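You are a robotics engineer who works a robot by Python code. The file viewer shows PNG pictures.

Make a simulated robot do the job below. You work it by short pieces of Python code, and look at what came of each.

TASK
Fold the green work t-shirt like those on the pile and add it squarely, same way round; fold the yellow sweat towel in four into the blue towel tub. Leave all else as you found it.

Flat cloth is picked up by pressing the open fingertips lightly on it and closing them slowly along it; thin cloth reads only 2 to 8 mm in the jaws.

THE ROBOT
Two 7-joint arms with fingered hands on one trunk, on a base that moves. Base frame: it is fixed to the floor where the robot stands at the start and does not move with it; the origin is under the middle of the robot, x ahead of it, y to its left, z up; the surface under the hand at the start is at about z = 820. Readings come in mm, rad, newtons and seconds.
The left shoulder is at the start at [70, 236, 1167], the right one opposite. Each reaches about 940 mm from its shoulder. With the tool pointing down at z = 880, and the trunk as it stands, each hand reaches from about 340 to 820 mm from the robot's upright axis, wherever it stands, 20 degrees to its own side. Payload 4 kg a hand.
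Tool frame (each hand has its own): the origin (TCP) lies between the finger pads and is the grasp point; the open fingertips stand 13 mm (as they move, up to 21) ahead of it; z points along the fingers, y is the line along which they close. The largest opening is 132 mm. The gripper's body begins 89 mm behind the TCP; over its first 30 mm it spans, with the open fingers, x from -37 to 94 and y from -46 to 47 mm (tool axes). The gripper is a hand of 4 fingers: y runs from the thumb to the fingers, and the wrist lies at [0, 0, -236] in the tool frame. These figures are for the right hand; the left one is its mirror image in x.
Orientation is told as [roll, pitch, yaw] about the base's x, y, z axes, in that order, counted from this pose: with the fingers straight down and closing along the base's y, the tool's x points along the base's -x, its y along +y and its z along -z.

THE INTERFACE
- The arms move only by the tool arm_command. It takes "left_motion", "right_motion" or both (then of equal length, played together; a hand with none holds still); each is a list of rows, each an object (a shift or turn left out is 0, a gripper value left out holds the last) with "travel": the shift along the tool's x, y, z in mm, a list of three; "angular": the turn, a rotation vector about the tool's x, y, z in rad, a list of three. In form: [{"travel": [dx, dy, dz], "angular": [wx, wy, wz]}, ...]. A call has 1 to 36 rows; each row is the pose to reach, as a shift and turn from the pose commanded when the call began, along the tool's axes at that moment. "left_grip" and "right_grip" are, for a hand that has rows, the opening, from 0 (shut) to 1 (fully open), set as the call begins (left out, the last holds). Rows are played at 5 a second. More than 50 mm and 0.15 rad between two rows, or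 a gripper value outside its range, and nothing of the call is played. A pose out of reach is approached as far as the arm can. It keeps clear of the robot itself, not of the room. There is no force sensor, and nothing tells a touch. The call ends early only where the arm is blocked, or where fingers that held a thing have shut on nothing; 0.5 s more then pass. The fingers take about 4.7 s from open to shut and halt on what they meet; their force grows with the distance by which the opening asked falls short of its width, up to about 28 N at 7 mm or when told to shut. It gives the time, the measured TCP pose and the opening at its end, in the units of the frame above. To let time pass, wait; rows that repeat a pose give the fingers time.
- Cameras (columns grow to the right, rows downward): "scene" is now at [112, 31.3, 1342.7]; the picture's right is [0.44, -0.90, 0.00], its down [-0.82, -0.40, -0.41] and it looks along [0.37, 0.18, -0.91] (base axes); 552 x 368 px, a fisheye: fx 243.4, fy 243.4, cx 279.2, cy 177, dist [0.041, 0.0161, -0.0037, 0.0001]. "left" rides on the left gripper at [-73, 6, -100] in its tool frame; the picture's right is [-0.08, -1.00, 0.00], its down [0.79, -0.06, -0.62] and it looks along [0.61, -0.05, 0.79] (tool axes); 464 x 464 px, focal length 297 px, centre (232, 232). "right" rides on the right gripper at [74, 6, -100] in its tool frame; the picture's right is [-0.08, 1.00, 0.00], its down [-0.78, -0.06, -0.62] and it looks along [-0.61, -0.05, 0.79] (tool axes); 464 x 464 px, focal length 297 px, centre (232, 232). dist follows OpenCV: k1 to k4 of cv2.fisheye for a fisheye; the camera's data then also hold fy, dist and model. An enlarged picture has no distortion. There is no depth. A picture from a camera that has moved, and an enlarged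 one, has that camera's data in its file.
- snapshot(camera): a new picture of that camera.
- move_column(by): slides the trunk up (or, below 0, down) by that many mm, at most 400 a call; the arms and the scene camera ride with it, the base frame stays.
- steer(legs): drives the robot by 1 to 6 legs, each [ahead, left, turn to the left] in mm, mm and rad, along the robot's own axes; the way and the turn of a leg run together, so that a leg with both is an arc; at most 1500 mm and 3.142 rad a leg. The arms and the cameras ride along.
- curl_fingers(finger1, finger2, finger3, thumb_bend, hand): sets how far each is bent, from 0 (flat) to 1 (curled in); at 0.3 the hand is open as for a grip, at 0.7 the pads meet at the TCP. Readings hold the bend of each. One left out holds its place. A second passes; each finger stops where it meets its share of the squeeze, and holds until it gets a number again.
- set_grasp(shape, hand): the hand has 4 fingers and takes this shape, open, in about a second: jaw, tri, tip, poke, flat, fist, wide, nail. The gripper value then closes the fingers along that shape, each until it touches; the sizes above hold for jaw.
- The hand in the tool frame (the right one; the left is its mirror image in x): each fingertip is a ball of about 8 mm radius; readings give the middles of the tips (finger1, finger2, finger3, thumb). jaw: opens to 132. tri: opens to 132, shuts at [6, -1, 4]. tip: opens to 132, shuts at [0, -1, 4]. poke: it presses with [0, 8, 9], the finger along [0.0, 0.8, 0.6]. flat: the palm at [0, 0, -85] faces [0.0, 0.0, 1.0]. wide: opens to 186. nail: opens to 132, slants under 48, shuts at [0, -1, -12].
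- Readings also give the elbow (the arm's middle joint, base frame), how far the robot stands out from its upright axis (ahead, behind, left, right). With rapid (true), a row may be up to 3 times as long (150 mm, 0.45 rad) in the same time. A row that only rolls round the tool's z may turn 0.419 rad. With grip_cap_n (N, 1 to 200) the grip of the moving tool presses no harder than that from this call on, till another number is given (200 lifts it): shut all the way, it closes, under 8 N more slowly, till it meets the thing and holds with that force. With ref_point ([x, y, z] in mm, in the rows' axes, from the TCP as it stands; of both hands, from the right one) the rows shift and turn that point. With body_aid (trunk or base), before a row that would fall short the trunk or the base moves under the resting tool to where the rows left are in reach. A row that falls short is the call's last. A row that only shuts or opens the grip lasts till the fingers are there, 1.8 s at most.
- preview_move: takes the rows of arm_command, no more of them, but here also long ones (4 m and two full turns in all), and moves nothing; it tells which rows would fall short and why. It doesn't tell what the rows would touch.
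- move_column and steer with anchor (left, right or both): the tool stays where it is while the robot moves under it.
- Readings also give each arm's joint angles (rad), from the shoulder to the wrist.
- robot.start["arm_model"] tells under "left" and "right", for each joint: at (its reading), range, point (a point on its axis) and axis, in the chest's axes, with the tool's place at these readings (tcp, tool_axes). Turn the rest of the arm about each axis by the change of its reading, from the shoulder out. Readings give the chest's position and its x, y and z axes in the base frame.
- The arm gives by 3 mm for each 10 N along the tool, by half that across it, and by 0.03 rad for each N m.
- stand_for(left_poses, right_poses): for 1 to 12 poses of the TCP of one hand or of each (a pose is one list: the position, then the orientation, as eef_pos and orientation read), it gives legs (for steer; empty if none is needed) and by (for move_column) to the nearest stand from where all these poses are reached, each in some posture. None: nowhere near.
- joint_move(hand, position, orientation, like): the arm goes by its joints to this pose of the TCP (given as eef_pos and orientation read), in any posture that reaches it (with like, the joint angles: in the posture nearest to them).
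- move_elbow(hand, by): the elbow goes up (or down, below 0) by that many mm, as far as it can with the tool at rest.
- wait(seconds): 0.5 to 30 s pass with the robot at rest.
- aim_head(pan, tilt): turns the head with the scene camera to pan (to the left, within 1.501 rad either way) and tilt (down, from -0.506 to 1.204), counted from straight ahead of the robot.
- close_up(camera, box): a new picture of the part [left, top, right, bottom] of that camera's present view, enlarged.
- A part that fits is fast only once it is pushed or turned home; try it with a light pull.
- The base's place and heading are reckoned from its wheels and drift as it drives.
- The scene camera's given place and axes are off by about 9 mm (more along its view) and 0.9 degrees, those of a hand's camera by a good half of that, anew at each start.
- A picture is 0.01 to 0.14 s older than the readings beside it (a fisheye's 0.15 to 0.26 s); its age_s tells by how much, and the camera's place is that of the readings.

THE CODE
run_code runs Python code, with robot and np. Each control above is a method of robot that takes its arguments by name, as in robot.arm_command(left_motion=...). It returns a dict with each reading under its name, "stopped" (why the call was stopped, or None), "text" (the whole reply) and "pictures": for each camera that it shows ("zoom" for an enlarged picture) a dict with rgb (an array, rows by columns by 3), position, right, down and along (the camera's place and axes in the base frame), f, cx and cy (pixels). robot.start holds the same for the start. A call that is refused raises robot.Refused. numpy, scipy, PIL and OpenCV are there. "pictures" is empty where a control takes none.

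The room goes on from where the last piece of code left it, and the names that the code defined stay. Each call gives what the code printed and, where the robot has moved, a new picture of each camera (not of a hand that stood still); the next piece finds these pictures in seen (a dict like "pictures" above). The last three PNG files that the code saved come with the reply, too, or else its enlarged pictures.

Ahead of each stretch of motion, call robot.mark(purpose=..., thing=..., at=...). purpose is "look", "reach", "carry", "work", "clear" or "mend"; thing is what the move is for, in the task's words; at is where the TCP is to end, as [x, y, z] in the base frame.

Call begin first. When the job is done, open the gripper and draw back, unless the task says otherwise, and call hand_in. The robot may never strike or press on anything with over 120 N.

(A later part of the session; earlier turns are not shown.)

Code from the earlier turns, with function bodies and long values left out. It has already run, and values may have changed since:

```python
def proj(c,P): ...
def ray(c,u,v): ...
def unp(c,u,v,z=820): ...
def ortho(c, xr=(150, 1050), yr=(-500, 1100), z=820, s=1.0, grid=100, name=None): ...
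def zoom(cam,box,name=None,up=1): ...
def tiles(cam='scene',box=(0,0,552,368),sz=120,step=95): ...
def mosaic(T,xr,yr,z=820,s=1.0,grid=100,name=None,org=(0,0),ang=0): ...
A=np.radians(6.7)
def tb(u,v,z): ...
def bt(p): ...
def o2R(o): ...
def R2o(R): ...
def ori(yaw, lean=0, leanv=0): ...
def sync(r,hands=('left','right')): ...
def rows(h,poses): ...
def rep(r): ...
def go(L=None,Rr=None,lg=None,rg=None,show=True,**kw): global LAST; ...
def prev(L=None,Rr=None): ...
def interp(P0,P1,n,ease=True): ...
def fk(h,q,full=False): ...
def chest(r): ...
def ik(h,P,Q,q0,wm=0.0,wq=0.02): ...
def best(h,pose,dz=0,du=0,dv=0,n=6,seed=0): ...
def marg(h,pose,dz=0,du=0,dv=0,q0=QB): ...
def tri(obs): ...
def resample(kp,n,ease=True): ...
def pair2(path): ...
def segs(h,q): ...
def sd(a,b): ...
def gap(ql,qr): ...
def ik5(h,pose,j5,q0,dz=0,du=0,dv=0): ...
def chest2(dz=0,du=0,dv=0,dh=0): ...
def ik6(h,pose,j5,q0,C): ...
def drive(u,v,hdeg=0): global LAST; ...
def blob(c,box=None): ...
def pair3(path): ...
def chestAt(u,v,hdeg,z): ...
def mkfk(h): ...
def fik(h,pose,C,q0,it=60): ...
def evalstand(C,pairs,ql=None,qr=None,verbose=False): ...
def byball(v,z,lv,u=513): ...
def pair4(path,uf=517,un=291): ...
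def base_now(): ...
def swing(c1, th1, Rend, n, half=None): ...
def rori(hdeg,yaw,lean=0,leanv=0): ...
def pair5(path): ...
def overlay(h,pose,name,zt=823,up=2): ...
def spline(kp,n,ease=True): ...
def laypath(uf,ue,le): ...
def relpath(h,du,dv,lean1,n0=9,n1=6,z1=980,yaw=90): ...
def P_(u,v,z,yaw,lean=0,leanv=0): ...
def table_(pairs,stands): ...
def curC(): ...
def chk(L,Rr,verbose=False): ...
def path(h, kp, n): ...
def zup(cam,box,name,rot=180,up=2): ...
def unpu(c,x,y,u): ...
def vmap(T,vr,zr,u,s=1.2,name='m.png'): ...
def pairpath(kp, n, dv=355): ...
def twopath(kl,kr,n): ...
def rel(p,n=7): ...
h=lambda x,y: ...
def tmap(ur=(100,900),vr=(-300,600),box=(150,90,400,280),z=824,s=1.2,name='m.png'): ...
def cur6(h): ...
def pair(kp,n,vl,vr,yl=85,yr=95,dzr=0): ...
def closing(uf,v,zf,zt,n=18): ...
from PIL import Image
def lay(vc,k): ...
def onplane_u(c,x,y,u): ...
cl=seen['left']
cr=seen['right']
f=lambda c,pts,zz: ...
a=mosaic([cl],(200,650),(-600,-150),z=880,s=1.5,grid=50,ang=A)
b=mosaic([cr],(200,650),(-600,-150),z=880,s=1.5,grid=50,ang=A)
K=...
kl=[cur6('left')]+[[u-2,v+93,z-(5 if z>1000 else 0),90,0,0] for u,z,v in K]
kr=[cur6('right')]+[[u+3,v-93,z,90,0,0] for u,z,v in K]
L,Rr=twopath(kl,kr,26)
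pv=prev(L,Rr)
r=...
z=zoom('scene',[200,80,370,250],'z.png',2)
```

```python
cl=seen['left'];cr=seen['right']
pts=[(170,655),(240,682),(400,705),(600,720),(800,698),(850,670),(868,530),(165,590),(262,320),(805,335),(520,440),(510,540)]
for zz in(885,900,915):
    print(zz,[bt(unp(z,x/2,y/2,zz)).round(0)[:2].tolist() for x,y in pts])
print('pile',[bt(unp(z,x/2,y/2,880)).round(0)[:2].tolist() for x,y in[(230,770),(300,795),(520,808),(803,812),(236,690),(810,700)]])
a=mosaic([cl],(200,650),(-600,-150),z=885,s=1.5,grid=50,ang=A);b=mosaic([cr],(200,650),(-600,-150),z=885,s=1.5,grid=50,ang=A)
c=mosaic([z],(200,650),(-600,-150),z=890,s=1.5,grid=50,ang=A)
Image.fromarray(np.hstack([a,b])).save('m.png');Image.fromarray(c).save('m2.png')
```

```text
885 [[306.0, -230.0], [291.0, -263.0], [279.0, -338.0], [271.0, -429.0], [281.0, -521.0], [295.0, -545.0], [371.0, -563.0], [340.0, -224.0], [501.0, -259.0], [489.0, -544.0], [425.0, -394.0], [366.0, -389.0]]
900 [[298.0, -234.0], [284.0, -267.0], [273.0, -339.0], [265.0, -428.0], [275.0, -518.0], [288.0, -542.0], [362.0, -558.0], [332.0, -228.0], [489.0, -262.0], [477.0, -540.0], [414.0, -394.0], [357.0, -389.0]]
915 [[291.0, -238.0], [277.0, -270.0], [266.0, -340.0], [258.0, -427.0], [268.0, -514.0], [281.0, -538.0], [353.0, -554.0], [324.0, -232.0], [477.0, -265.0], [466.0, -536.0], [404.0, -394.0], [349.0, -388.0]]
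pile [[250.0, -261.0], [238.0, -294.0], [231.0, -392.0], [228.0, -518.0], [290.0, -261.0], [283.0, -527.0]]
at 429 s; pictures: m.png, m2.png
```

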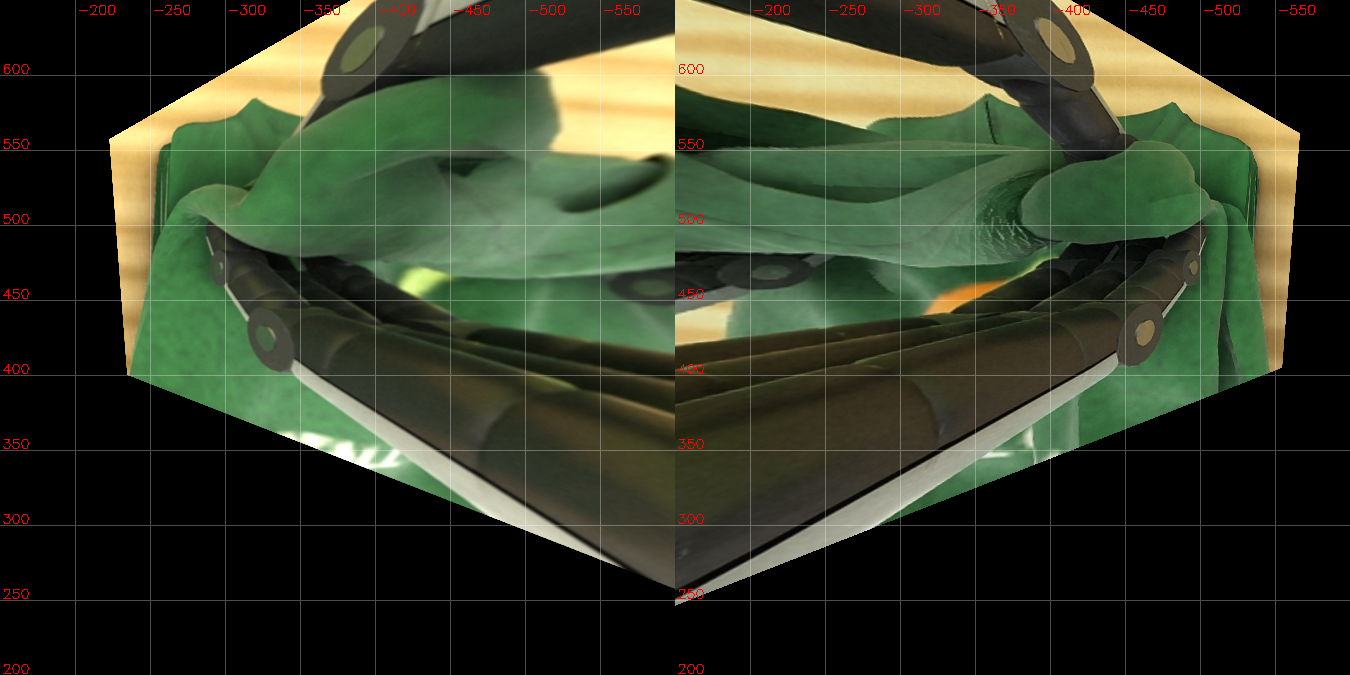

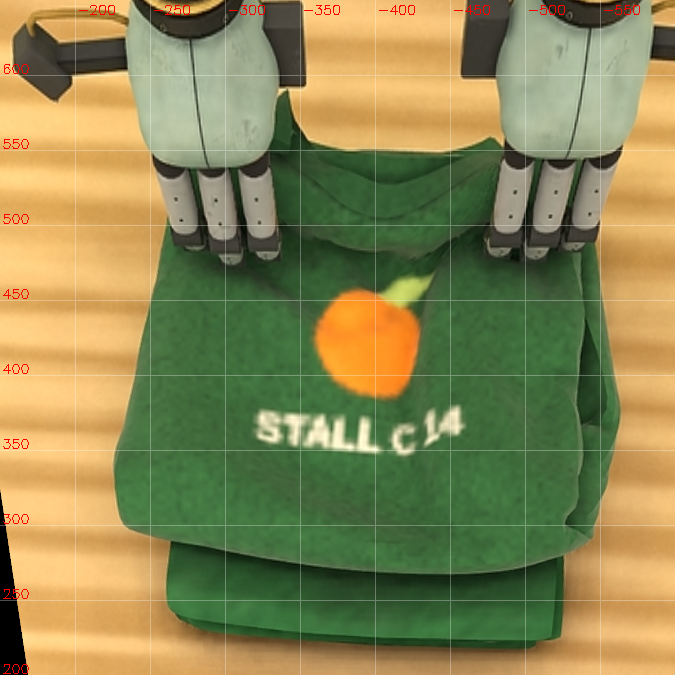

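```python
robot.mark(purpose='mend',thing='green work t-shirt: lay it flush with the pile',at=tb(463,-393,911).tolist())
K=[(440,975,-393),(365,1050,-392),(290,1112,-390),(250,1143,-389),(232,1132,-389),(234,1113,-389),(260,1090,-389),(302,1058,-390),(354,1017,-391),(408,968,-392),(444,932,-393),(463,912,-393)]
kl=[cur6('left')]+[[u,v+93,z-(4 if z>1000 else 0),90,0,0] for u,z,v in K]
kr=[cur6('right')]+[[u+1,v-93,z,90,0,0] for u,z,v in K]
L,Rr=twopath(kl,kr,35)
print(chk(L,Rr));pv=prev(L,Rr)
if 'every row' in pv['text']: r=go(L,Rr)
z=zoom('scene',[200,80,370,250],'z.png',2)
c=mosaic([z],(200,650),(-600,-150),z=890,s=1.5,grid=50,ang=A,name='m2.png')
```

```text
(np.float64(4.973180303016847e-13), np.float64(0.12891649049762677), 168)
every row is in reach
left fingertips at the last pose, as now bent (base frame): [[500.0, -222.0, 912.0], [493.0, -246.0, 908.0], [498.0, -268.0, 909.0], [515.0, -243.0, 911.0]]
right fingertips at the last pose, as now bent (base frame): [[523.0, -452.0, 908.0], [513.0, -430.0, 906.0], [513.0, -407.0, 908.0], [539.0, -427.0, 909.0]]
t 437.3 stopped None
left uvz [ 461.8 -301.1  913. ] err [-1.2 -1.1  1. ] rot [ 0.     0.    -0.002] w 8.3 bend [0.77, 0.72, 0.74, 0.61]
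   tips [[-23.2, -8.3, 1.3], [0.5, 2.9, 5.2], [22.7, -1.0, 3.6], [0.6, -20.8, 2.1]] j [1.773, 0.216, -2.196, 1.443, -1.014, 0.262, -0.325]
right uvz [ 462.5 -487.5  912. ] err [-1.5 -1.5 -0. ] rot [-0.002 -0.     0.001] w 8.3 bend [0.74, 0.71, 0.73, 0.61]
   tips [[23.5, -2.5, 3.9], [-0.2, 3.8, 6.7], [-23.0, 1.5, 4.8], [0.6, -22.0, 2.9]] j [1.78, 0.225, -2.215, 1.445, -1.0, 0.269, -0.349]
at 437 s; pictures: scene, right, left, z.png, m2.png
```

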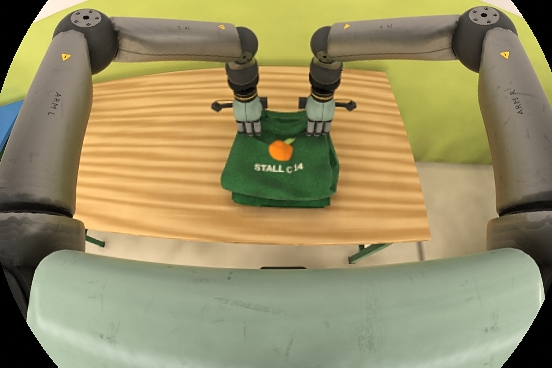

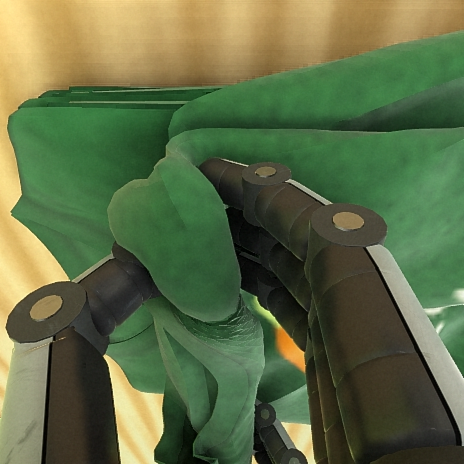

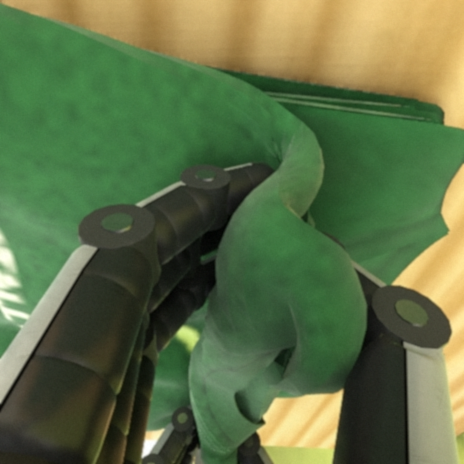

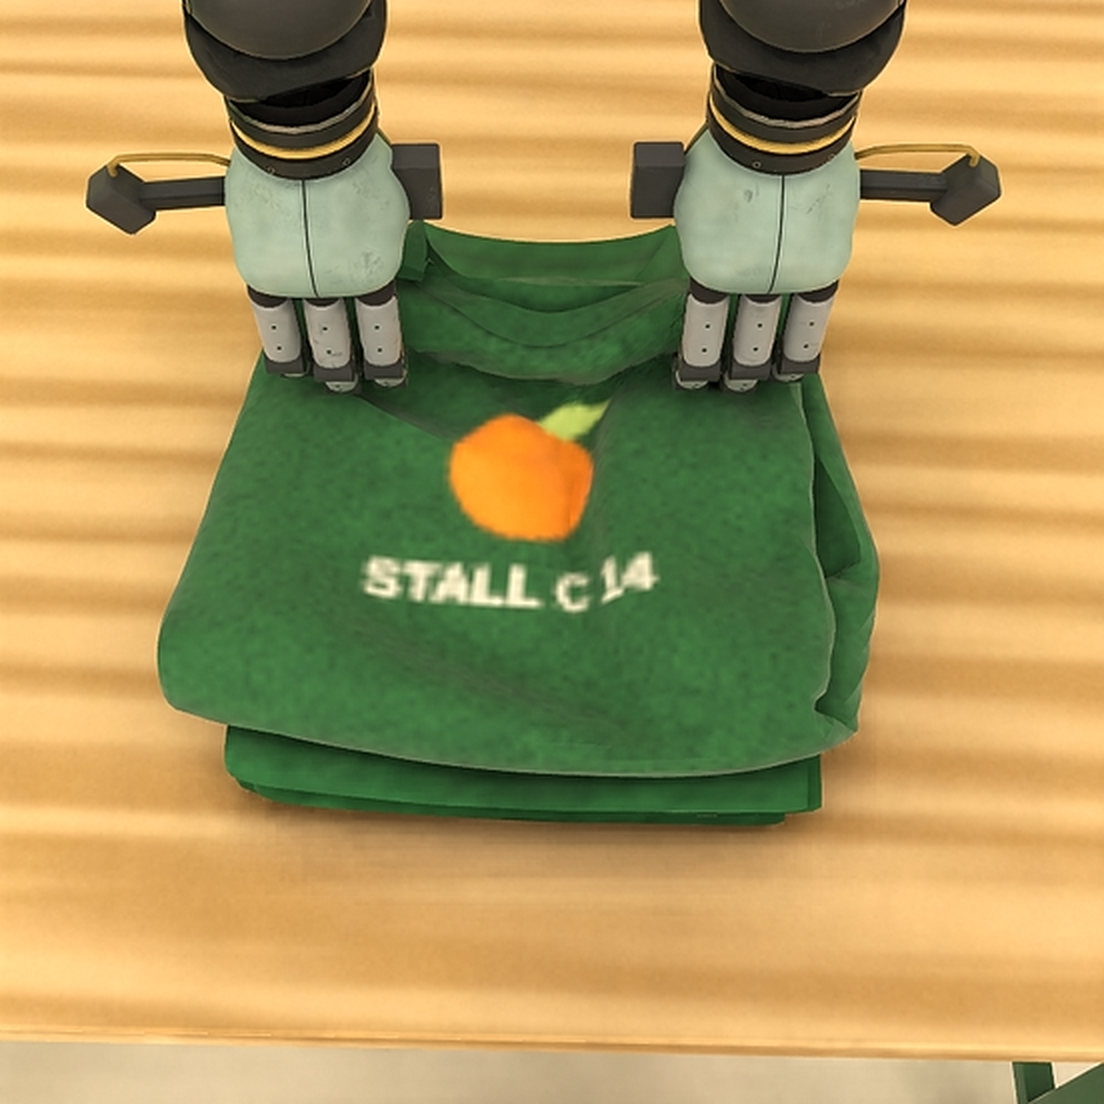

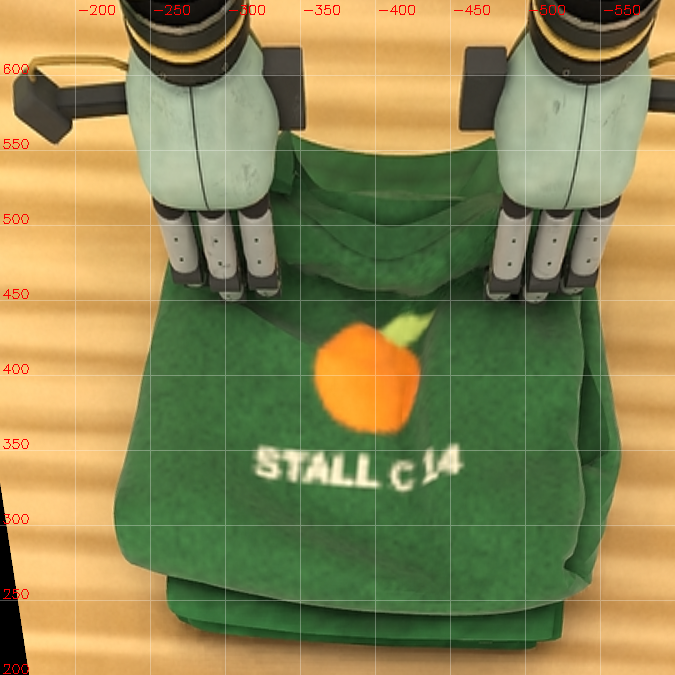

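```python
zl=zoom('left',[130,100,430,464],'zl.png',2);zr=zoom('right',[50,100,350,464],'zr.png',2)
zs=zoom('scene',[235,90,335,150],'zs.png',2)
```

```text
at 440 s; pictures: zl.png, zr.png, zs.png
```

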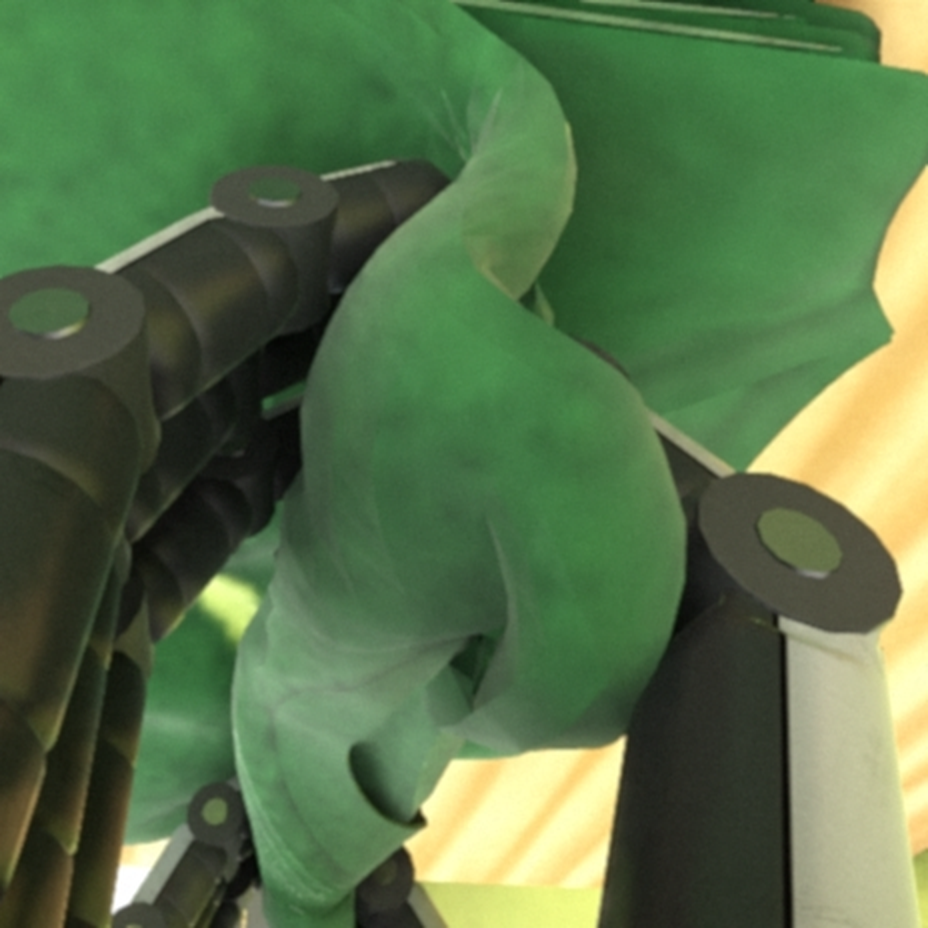

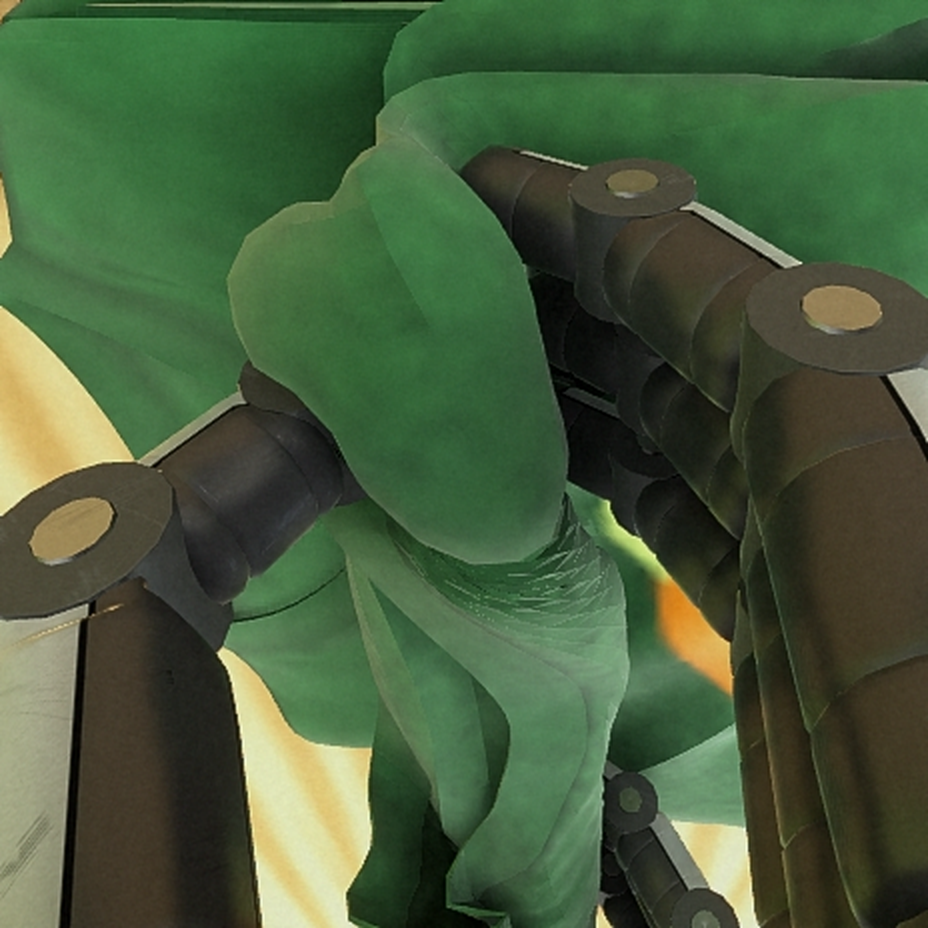

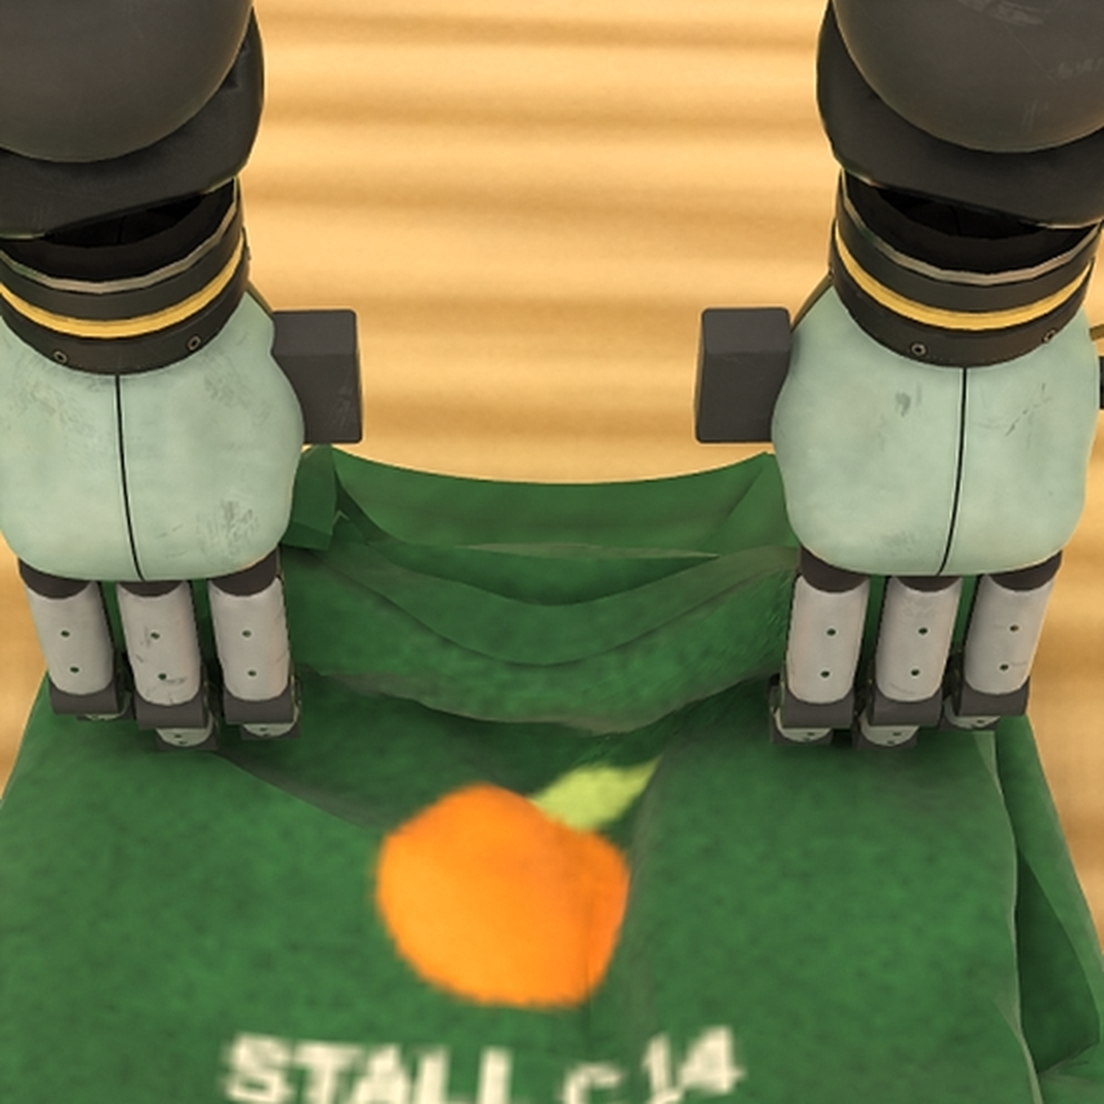

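```python
robot.mark(purpose='clear',thing='green work t-shirt',at=tb(522,-393,912).tolist())
l0=cur6('left');r0=cur6('right');L=[];Rr=[]
for i in range(1,23):
    du=min(62,max(0,(i-2)*3.0))
    L.append(P_(l0[0]+du,l0[1],911,90));Rr.append(P_(r0[0]+du,r0[1],911,90))
pv=prev(L,Rr)
if 'every row' in pv['text']: r=go(L,Rr,lg=0.95,rg=0.95)
z=zoom('scene',[200,80,370,250],'z.png',2)
```

```text
every row is in reach
left fingertips at the last pose, as now bent (base frame): [[559.0, -215.0, 911.0], [552.0, -239.0, 907.0], [558.0, -261.0, 908.0], [575.0, -236.0, 910.0]]
right fingertips at the last pose, as now bent (base frame): [[582.0, -445.0, 907.0], [573.0, -423.0, 905.0], [573.0, -400.0, 907.0], [598.0, -420.0, 908.0]]
t 444.8 stopped None
left uvz [ 522.4 -302.   911.9] err [-0.6 -2.   0.9] rot [ 0.002 -0.    -0.002] w 125.5 bend [0.32, 0.32, 0.32, 0.32]
   tips [[-22.8, 70.5, 5.4], [0.4, 71.3, 5.6], [23.3, 70.4, 4.9], [0.3, -73.3, 4.0]] j [1.703, 0.108, -2.201, 1.105, -1.059, 0.379, -0.508]
right uvz [ 524.  -487.1  911.8] err [-0.  -1.1  0.8] rot [-0.002 -0.003  0.002] w 125.5 bend [0.32, 0.32, 0.32, 0.32]
   tips [[23.3, 70.7, 4.7], [-0.1, 71.0, 4.7], [-23.4, 70.8, 4.5], [-0.2, -72.9, 4.1]] j [1.705, 0.117, -2.21, 1.103, -1.052, 0.38, -0.534]
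at 445 s; pictures: scene, right, left, z.png
```

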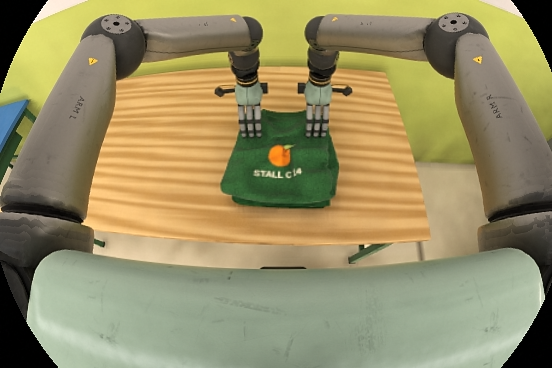

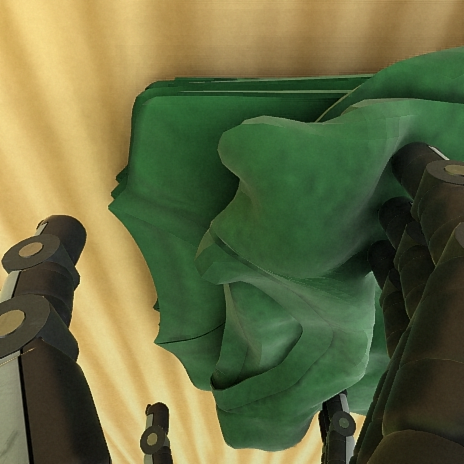

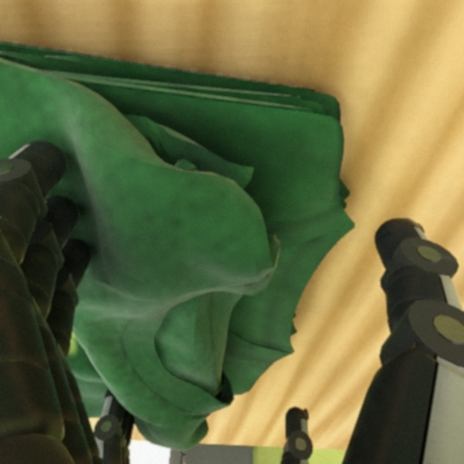

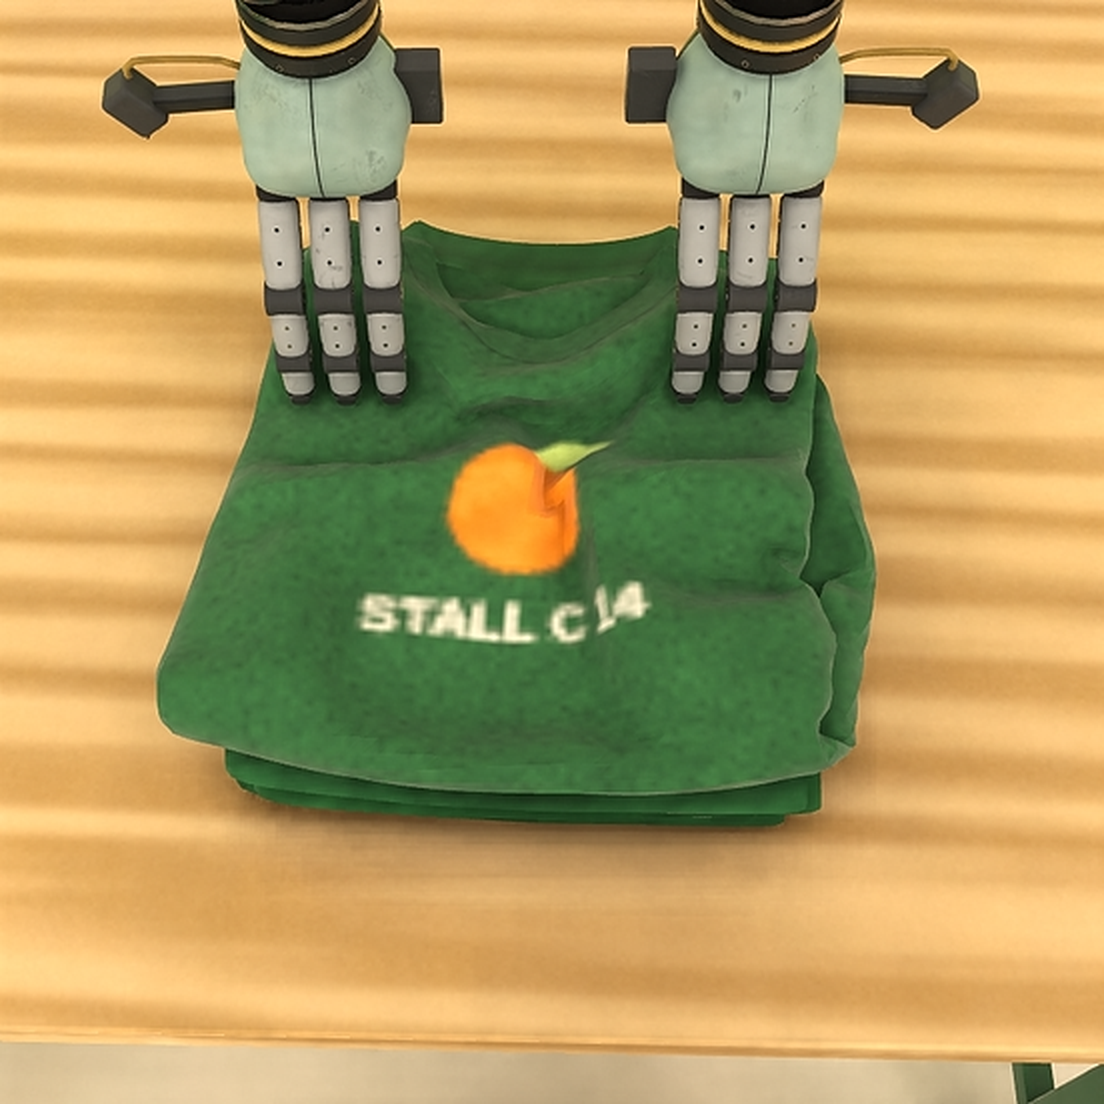

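```python
def byfinger(uf,v,zf,lean,g=71,yaw=90):
    R=ori(yaw,lean);return bt(tb(uf,v,zf)-R@np.array([0,g,5.]))
robot.mark(purpose='work',thing='smooth the collar end of the t-shirt',at=tb(565,-393,918).tolist())
kl=[cur6('left')];kr=[cur6('right')]
for uf,zf,le in[(475,906,-4),(500,906,-8)]:
    kl.append([*byfinger(uf,-299,zf,le),90,le,0]);kr.append([*byfinger(uf,-488,zf,le),90,le,0])
print(np.round(kl,1))
L,Rr=twopath(kl,kr,8)
print(chk(L,Rr));pv=prev(L,Rr)
if 'every row' in pv['text']: r=go(L,Rr)
z=zoom('scene',[200,80,370,250],'z.png',2)
```

```text
[[ 523.  -300.   911.    90.     0.    -0. ]
 [ 545.5 -299.   915.9   90.    -4.     0. ]
 [ 569.6 -299.   920.8   90.    -8.     0. ]]
(np.float64(8.396043443539536e-13), np.float64(0.381844412010907), 158)
every row is in reach
left fingertips at the last pose, as now bent (base frame): [[528.0, -217.0, 907.0], [531.0, -240.0, 907.0], [534.0, -263.0, 907.0], [673.0, -223.0, 928.0]]
right fingertips at the last pose, as now bent (base frame): [[556.0, -450.0, 906.0], [553.0, -428.0, 906.0], [550.0, -405.0, 906.0], [694.0, -411.0, 927.0]]
t 447.3 stopped None
left uvz [ 568.7 -300.9  921.5] err [-0.9 -1.9  0.7] rot [-0.002  0.002 -0.002] w 125.6 bend [0.32, 0.32, 0.32, 0.32]
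   tips [[-22.8, 70.5, 5.4], [0.4, 71.3, 5.6], [23.3, 70.4, 4.9], [0.3, -73.3, 4.0]] j [1.705, 0.101, -2.208, 1.052, -0.995, 0.291, -0.522]
right uvz [ 568.4 -488.9  921.1] err [-1.2 -0.9  0.3] rot [ 0. -0.  0.] w 125.5 bend [0.32, 0.32, 0.32, 0.32]
   tips [[23.3, 70.7, 4.7], [-0.1, 71.0, 4.7], [-23.4, 70.8, 4.5], [-0.2, -72.9, 4.1]] j [1.707, 0.113, -2.213, 1.059, -0.988, 0.291, -0.543]
at 447 s; pictures: scene, right, left, z.png
```

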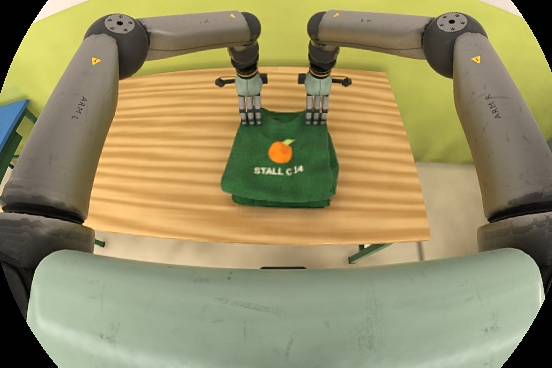

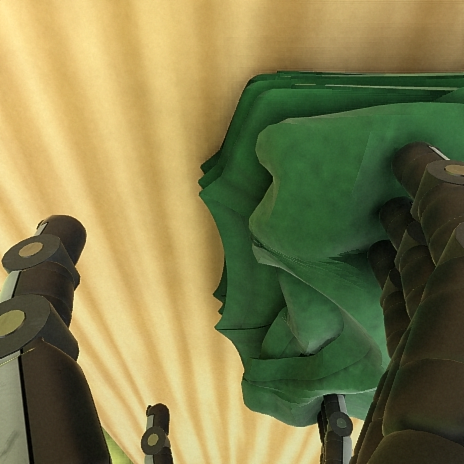

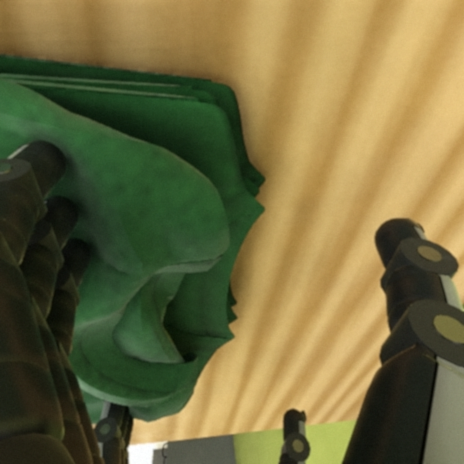

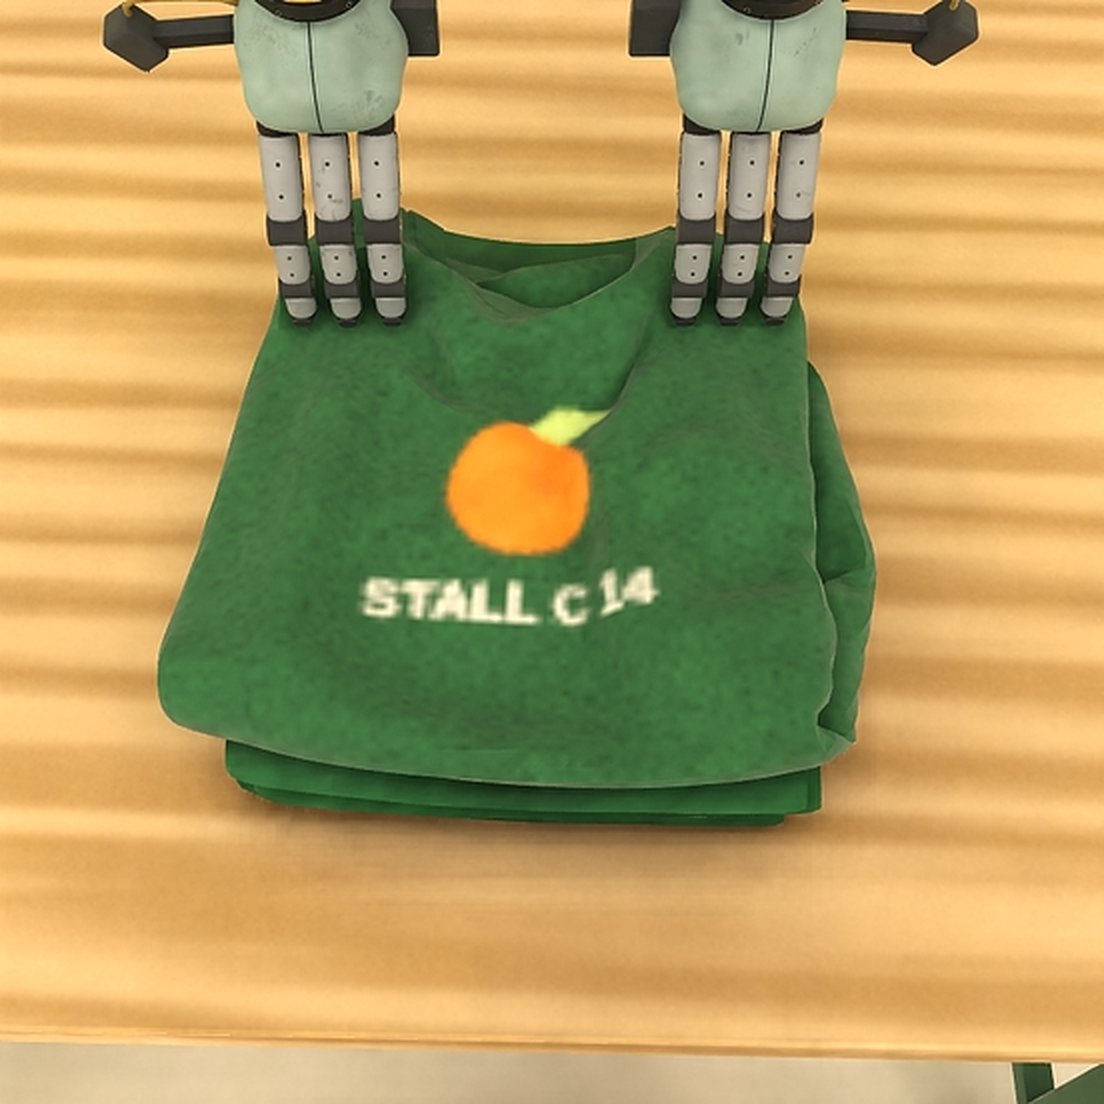

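```python
kl=[cur6('left')];kr=[cur6('right')]
for uf,zf,le,dv in[(522,904,-11,7),(545,902,-14,13),(560,906,-16,16),(562,940,-18,20)]:
    kl.append([*byfinger(uf,-299+dv,zf,le),90,le,0]);kr.append([*byfinger(uf,-488-dv*0.7,zf,le),90,le,0])
L,Rr=twopath(kl,kr,13)
print(chk(L,Rr));pv=prev(L,Rr)
if 'every row' in pv['text']: r=go(L,Rr)
z=zoom('scene',[200,80,370,250],'z.png',2)
```

```text
(np.float64(6.041061184697053e-13), np.float64(0.4189415438031747), 170)
every row is in reach
left fingertips at the last pose, as now bent (base frame): [[588.0, -190.0, 941.0], [590.0, -213.0, 941.0], [593.0, -236.0, 941.0], [726.0, -197.0, 986.0]]
right fingertips at the last pose, as now bent (base frame): [[619.0, -457.0, 940.0], [616.0, -434.0, 940.0], [613.0, -412.0, 940.0], [752.0, -419.0, 986.0]]
t 450.4 stopped None
left uvz [ 626.9 -280.5  967. ] err [-1.1 -1.5  0.3] rot [ 0.     0.005 -0.002] w 126.0 bend [0.32, 0.32, 0.32, 0.32]
   tips [[-22.8, 70.5, 5.4], [-0.1, 69.8, 5.2], [23.0, 71.2, 6.2], [0.3, -73.3, 4.0]] j [1.747, 0.148, -2.168, 1.03, -0.965, 0.18, -0.585]
right uvz [ 627.5 -503.3  966.7] err [-0.5 -1.3  0. ] rot [-0.     0.001  0.001] w 125.5 bend [0.32, 0.32, 0.32, 0.32]
   tips [[23.3, 70.7, 4.7], [-0.1, 71.0, 4.7], [-23.4, 70.8, 4.5], [0.1, -71.6, 4.2]] j [1.735, 0.152, -2.145, 1.016, -0.974, 0.169, -0.621]
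at 450 s; pictures: scene, right, left, z.png
```

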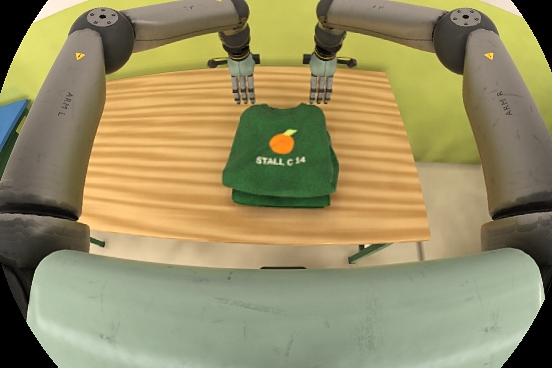

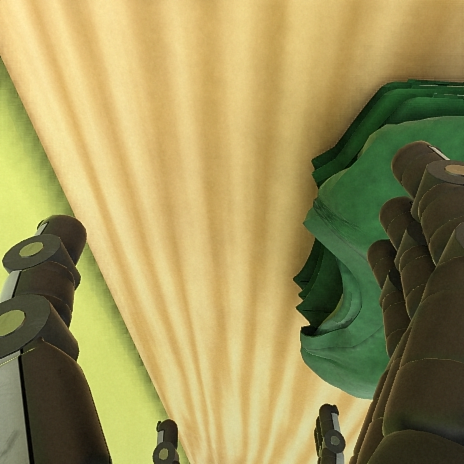

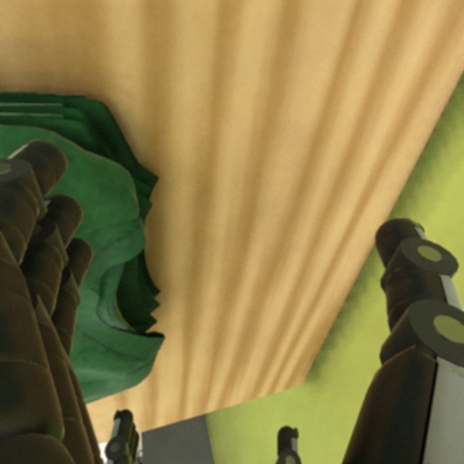

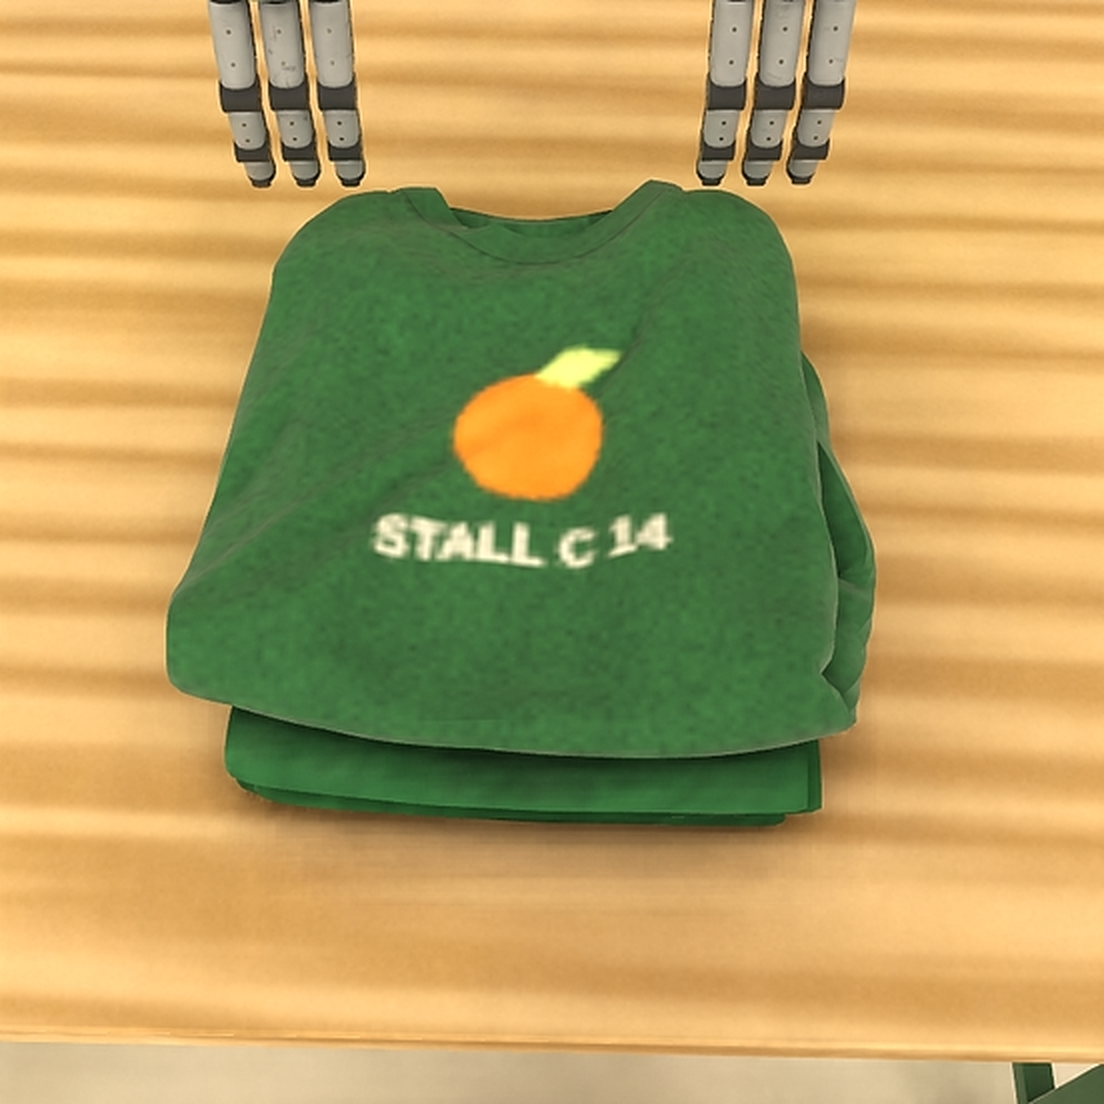

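```python
cl=seen['left'];cr=seen['right']
print('collar R',tri([(z,652/2,182/2),(cr,304,224),(cl,164,336)]))
print('collar L',tri([(z,432/2,188/2),(cl,145,250),(cr,302,332)]))
zb=zoom('scene',[210,160,350,220],'zb.png',2)
zc=zoom('scene',[225,85,345,150],'zc.png',2)
c=mosaic([z],(200,650),(-600,-150),z=900,s=2,grid=50,ang=A,name='m2.png')
```

```text
collar R (array([ 597.3, -462.6,  893.3]), [[-5.4, -7.2], [10.6, -10.7], [-0.2, 0.1]])
collar L (array([ 590.6, -345.9,  898.3]), [[-1.8, -8.3], [-1.5, -2.4], [7.3, -5.5]])
at 450 s; pictures: zb.png, zc.png, m2.png
```

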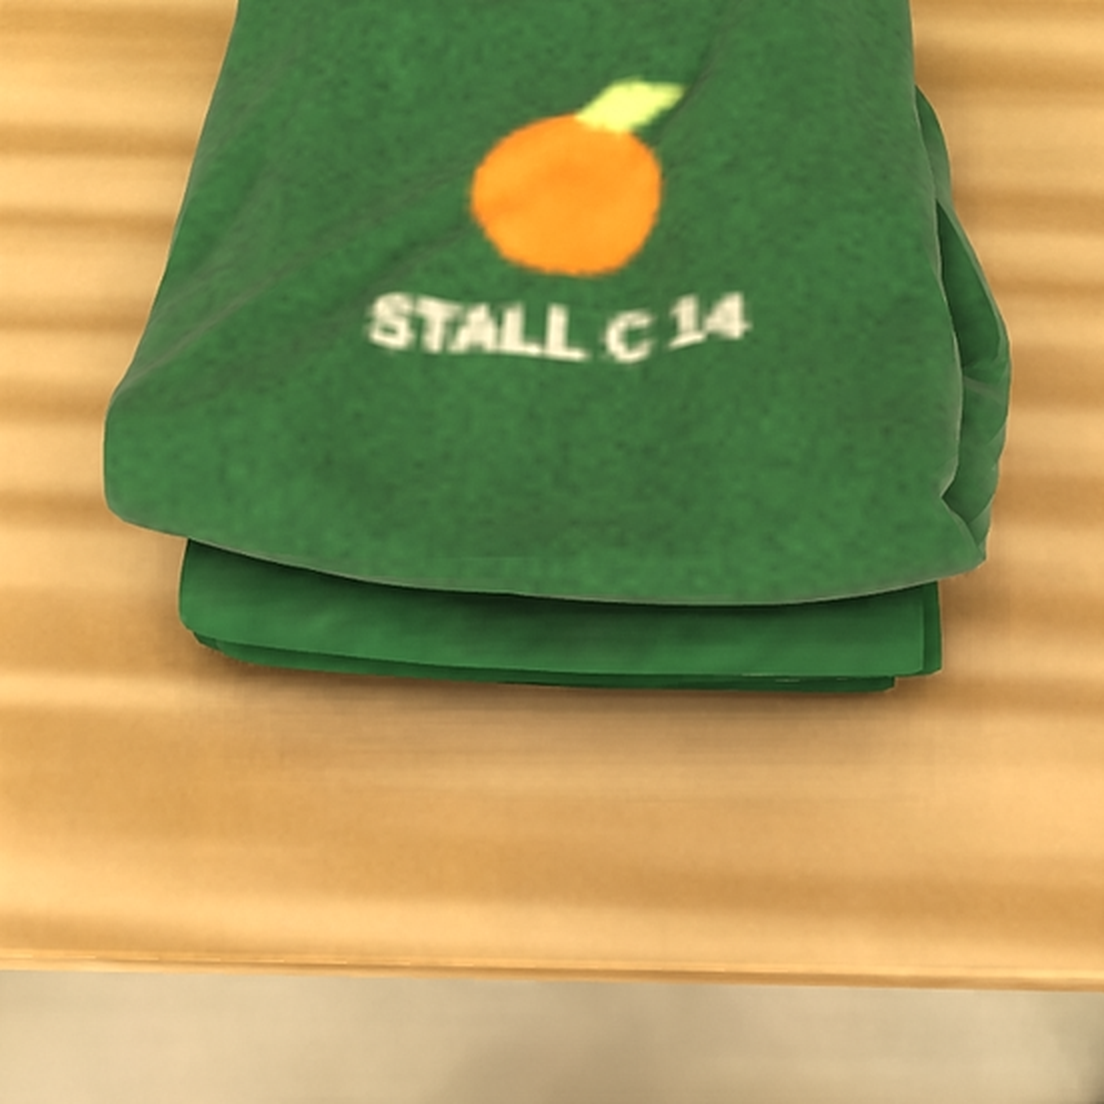

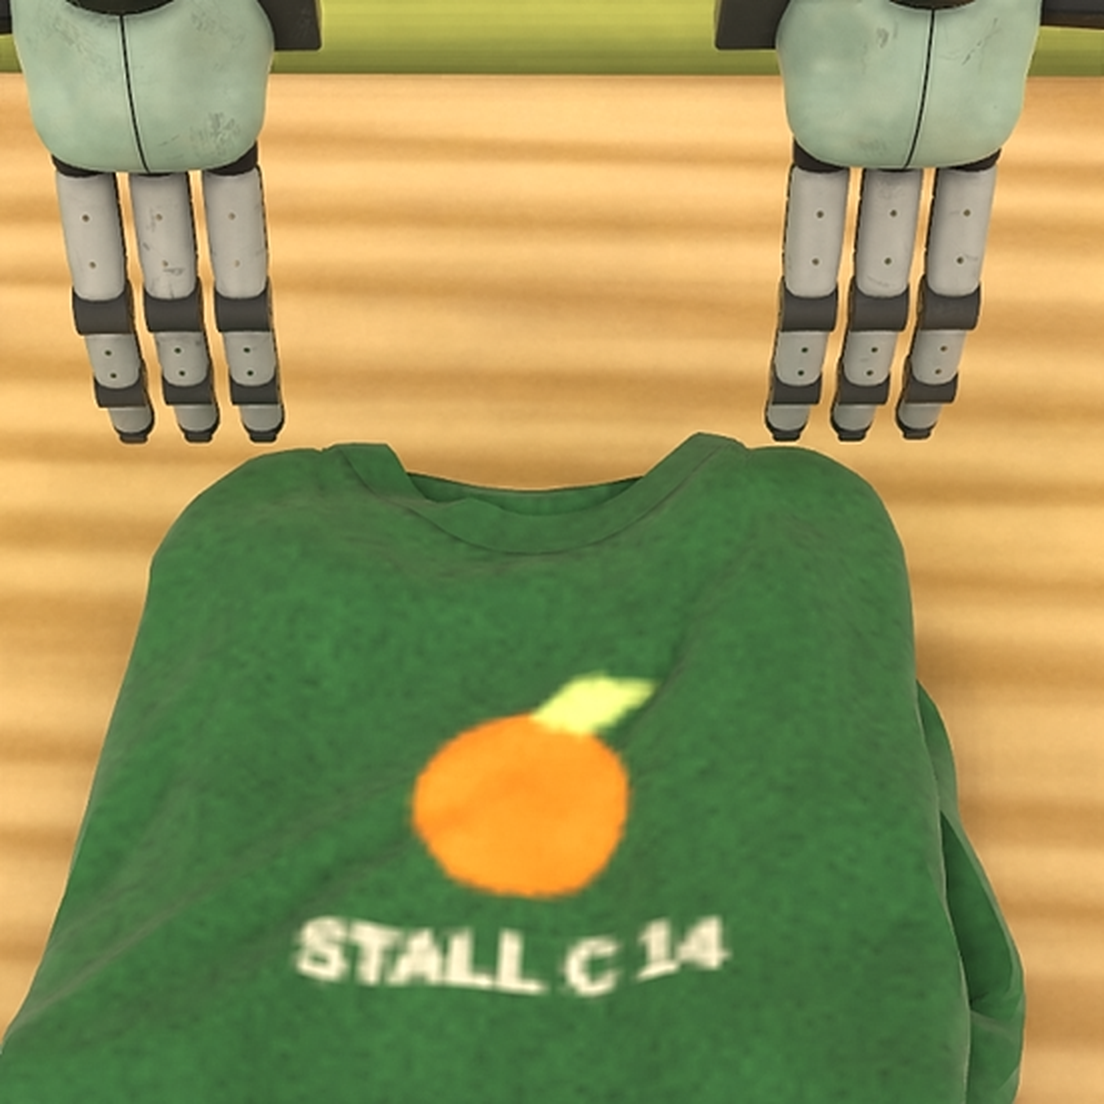

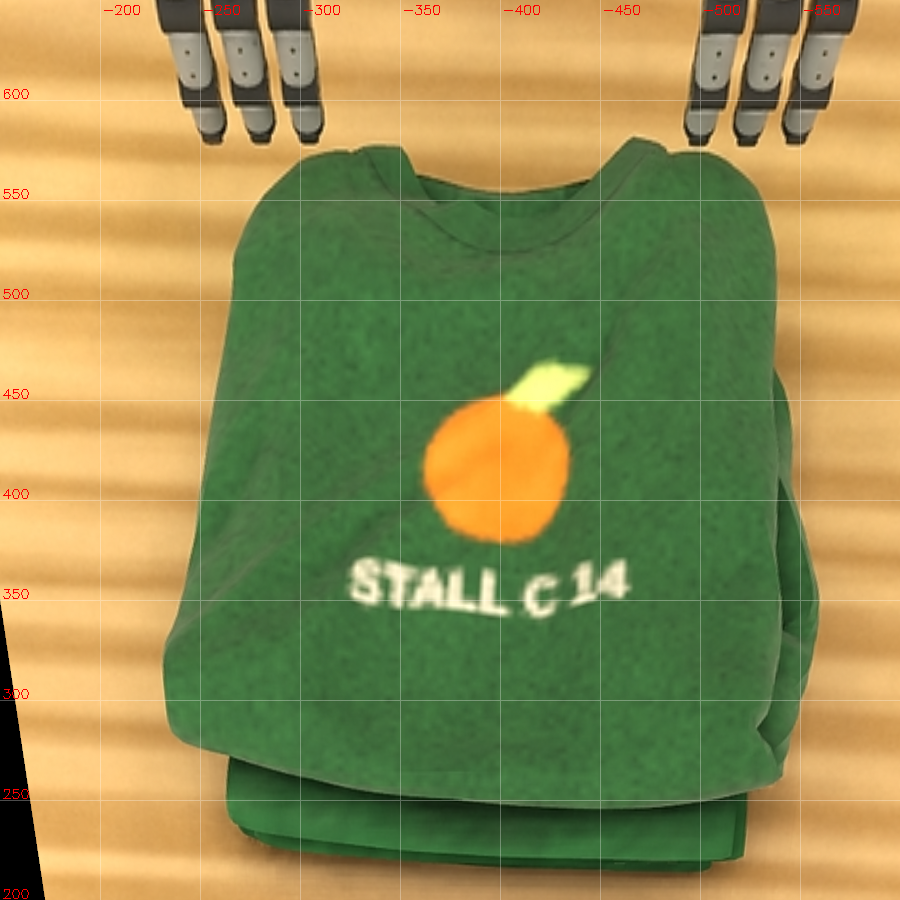

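```python
robot.mark(purpose='reach',thing='sides of the t-shirt, to square it on the pile',at=tb(345,-385,878).tolist())
kl=[cur6('left'),[560,-215,985,112,-10,0],[440,-150,965,150,-3,0],[350,-124,920,174,0,0],[332,-124,878,177,0,0]]
kr=[cur6('right'),[565,-565,985,68,-10,0],[455,-625,965,28,-3,0],[372,-650,920,0,0,0],[358,-650,878,-3,0,0]]
L,Rr=twopath(kl,kr,19)
print(chk(L,Rr));pv=prev(L,Rr)
if 'every row' in pv['text']: r=go(L,Rr)
z=zoom('scene',[190,80,380,270],'z.png',2)
```

```text
(np.float64(5.499732026068656e-13), np.float64(0.34889737489577666), 226)
every row is in reach
left fingertips at the last pose, as now bent (base frame): [[325.0, -158.0, 874.0], [348.0, -156.0, 873.0], [371.0, -155.0, 873.0], [339.0, -13.0, 875.0]]
right fingertips at the last pose, as now bent (base frame): [[403.0, -536.0, 873.0], [426.0, -534.0, 873.0], [449.0, -533.0, 873.0], [435.0, -677.0, 874.0]]
t 454.5 stopped None
left uvz [ 331.5 -125.7  878.5] err [-0.5 -1.7  0.5] rot [0.002 0.003 0.004] w 126.0 bend [0.32, 0.32, 0.32, 0.32]
   tips [[-22.8, 70.5, 5.4], [-0.1, 69.8, 5.2], [23.0, 71.2, 6.2], [0.3, -73.3, 4.0]] j [1.62, 0.883, -2.028, 1.983, -1.173, -0.138, 1.026]
right uvz [ 357.3 -651.3  877.7] err [-0.7 -1.3 -0.3] rot [-0.003  0.002  0.001] w 125.5 bend [0.32, 0.32, 0.32, 0.32]
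   tips [[23.3, 70.7, 4.7], [-0.1, 71.0, 4.7], [-23.4, 70.8, 4.5], [0.1, -71.6, 4.2]] j [1.616, 0.829, -2.016, 1.873, -1.168, -0.093, 1.059]
at 455 s; pictures: scene, right, left, z.png
```

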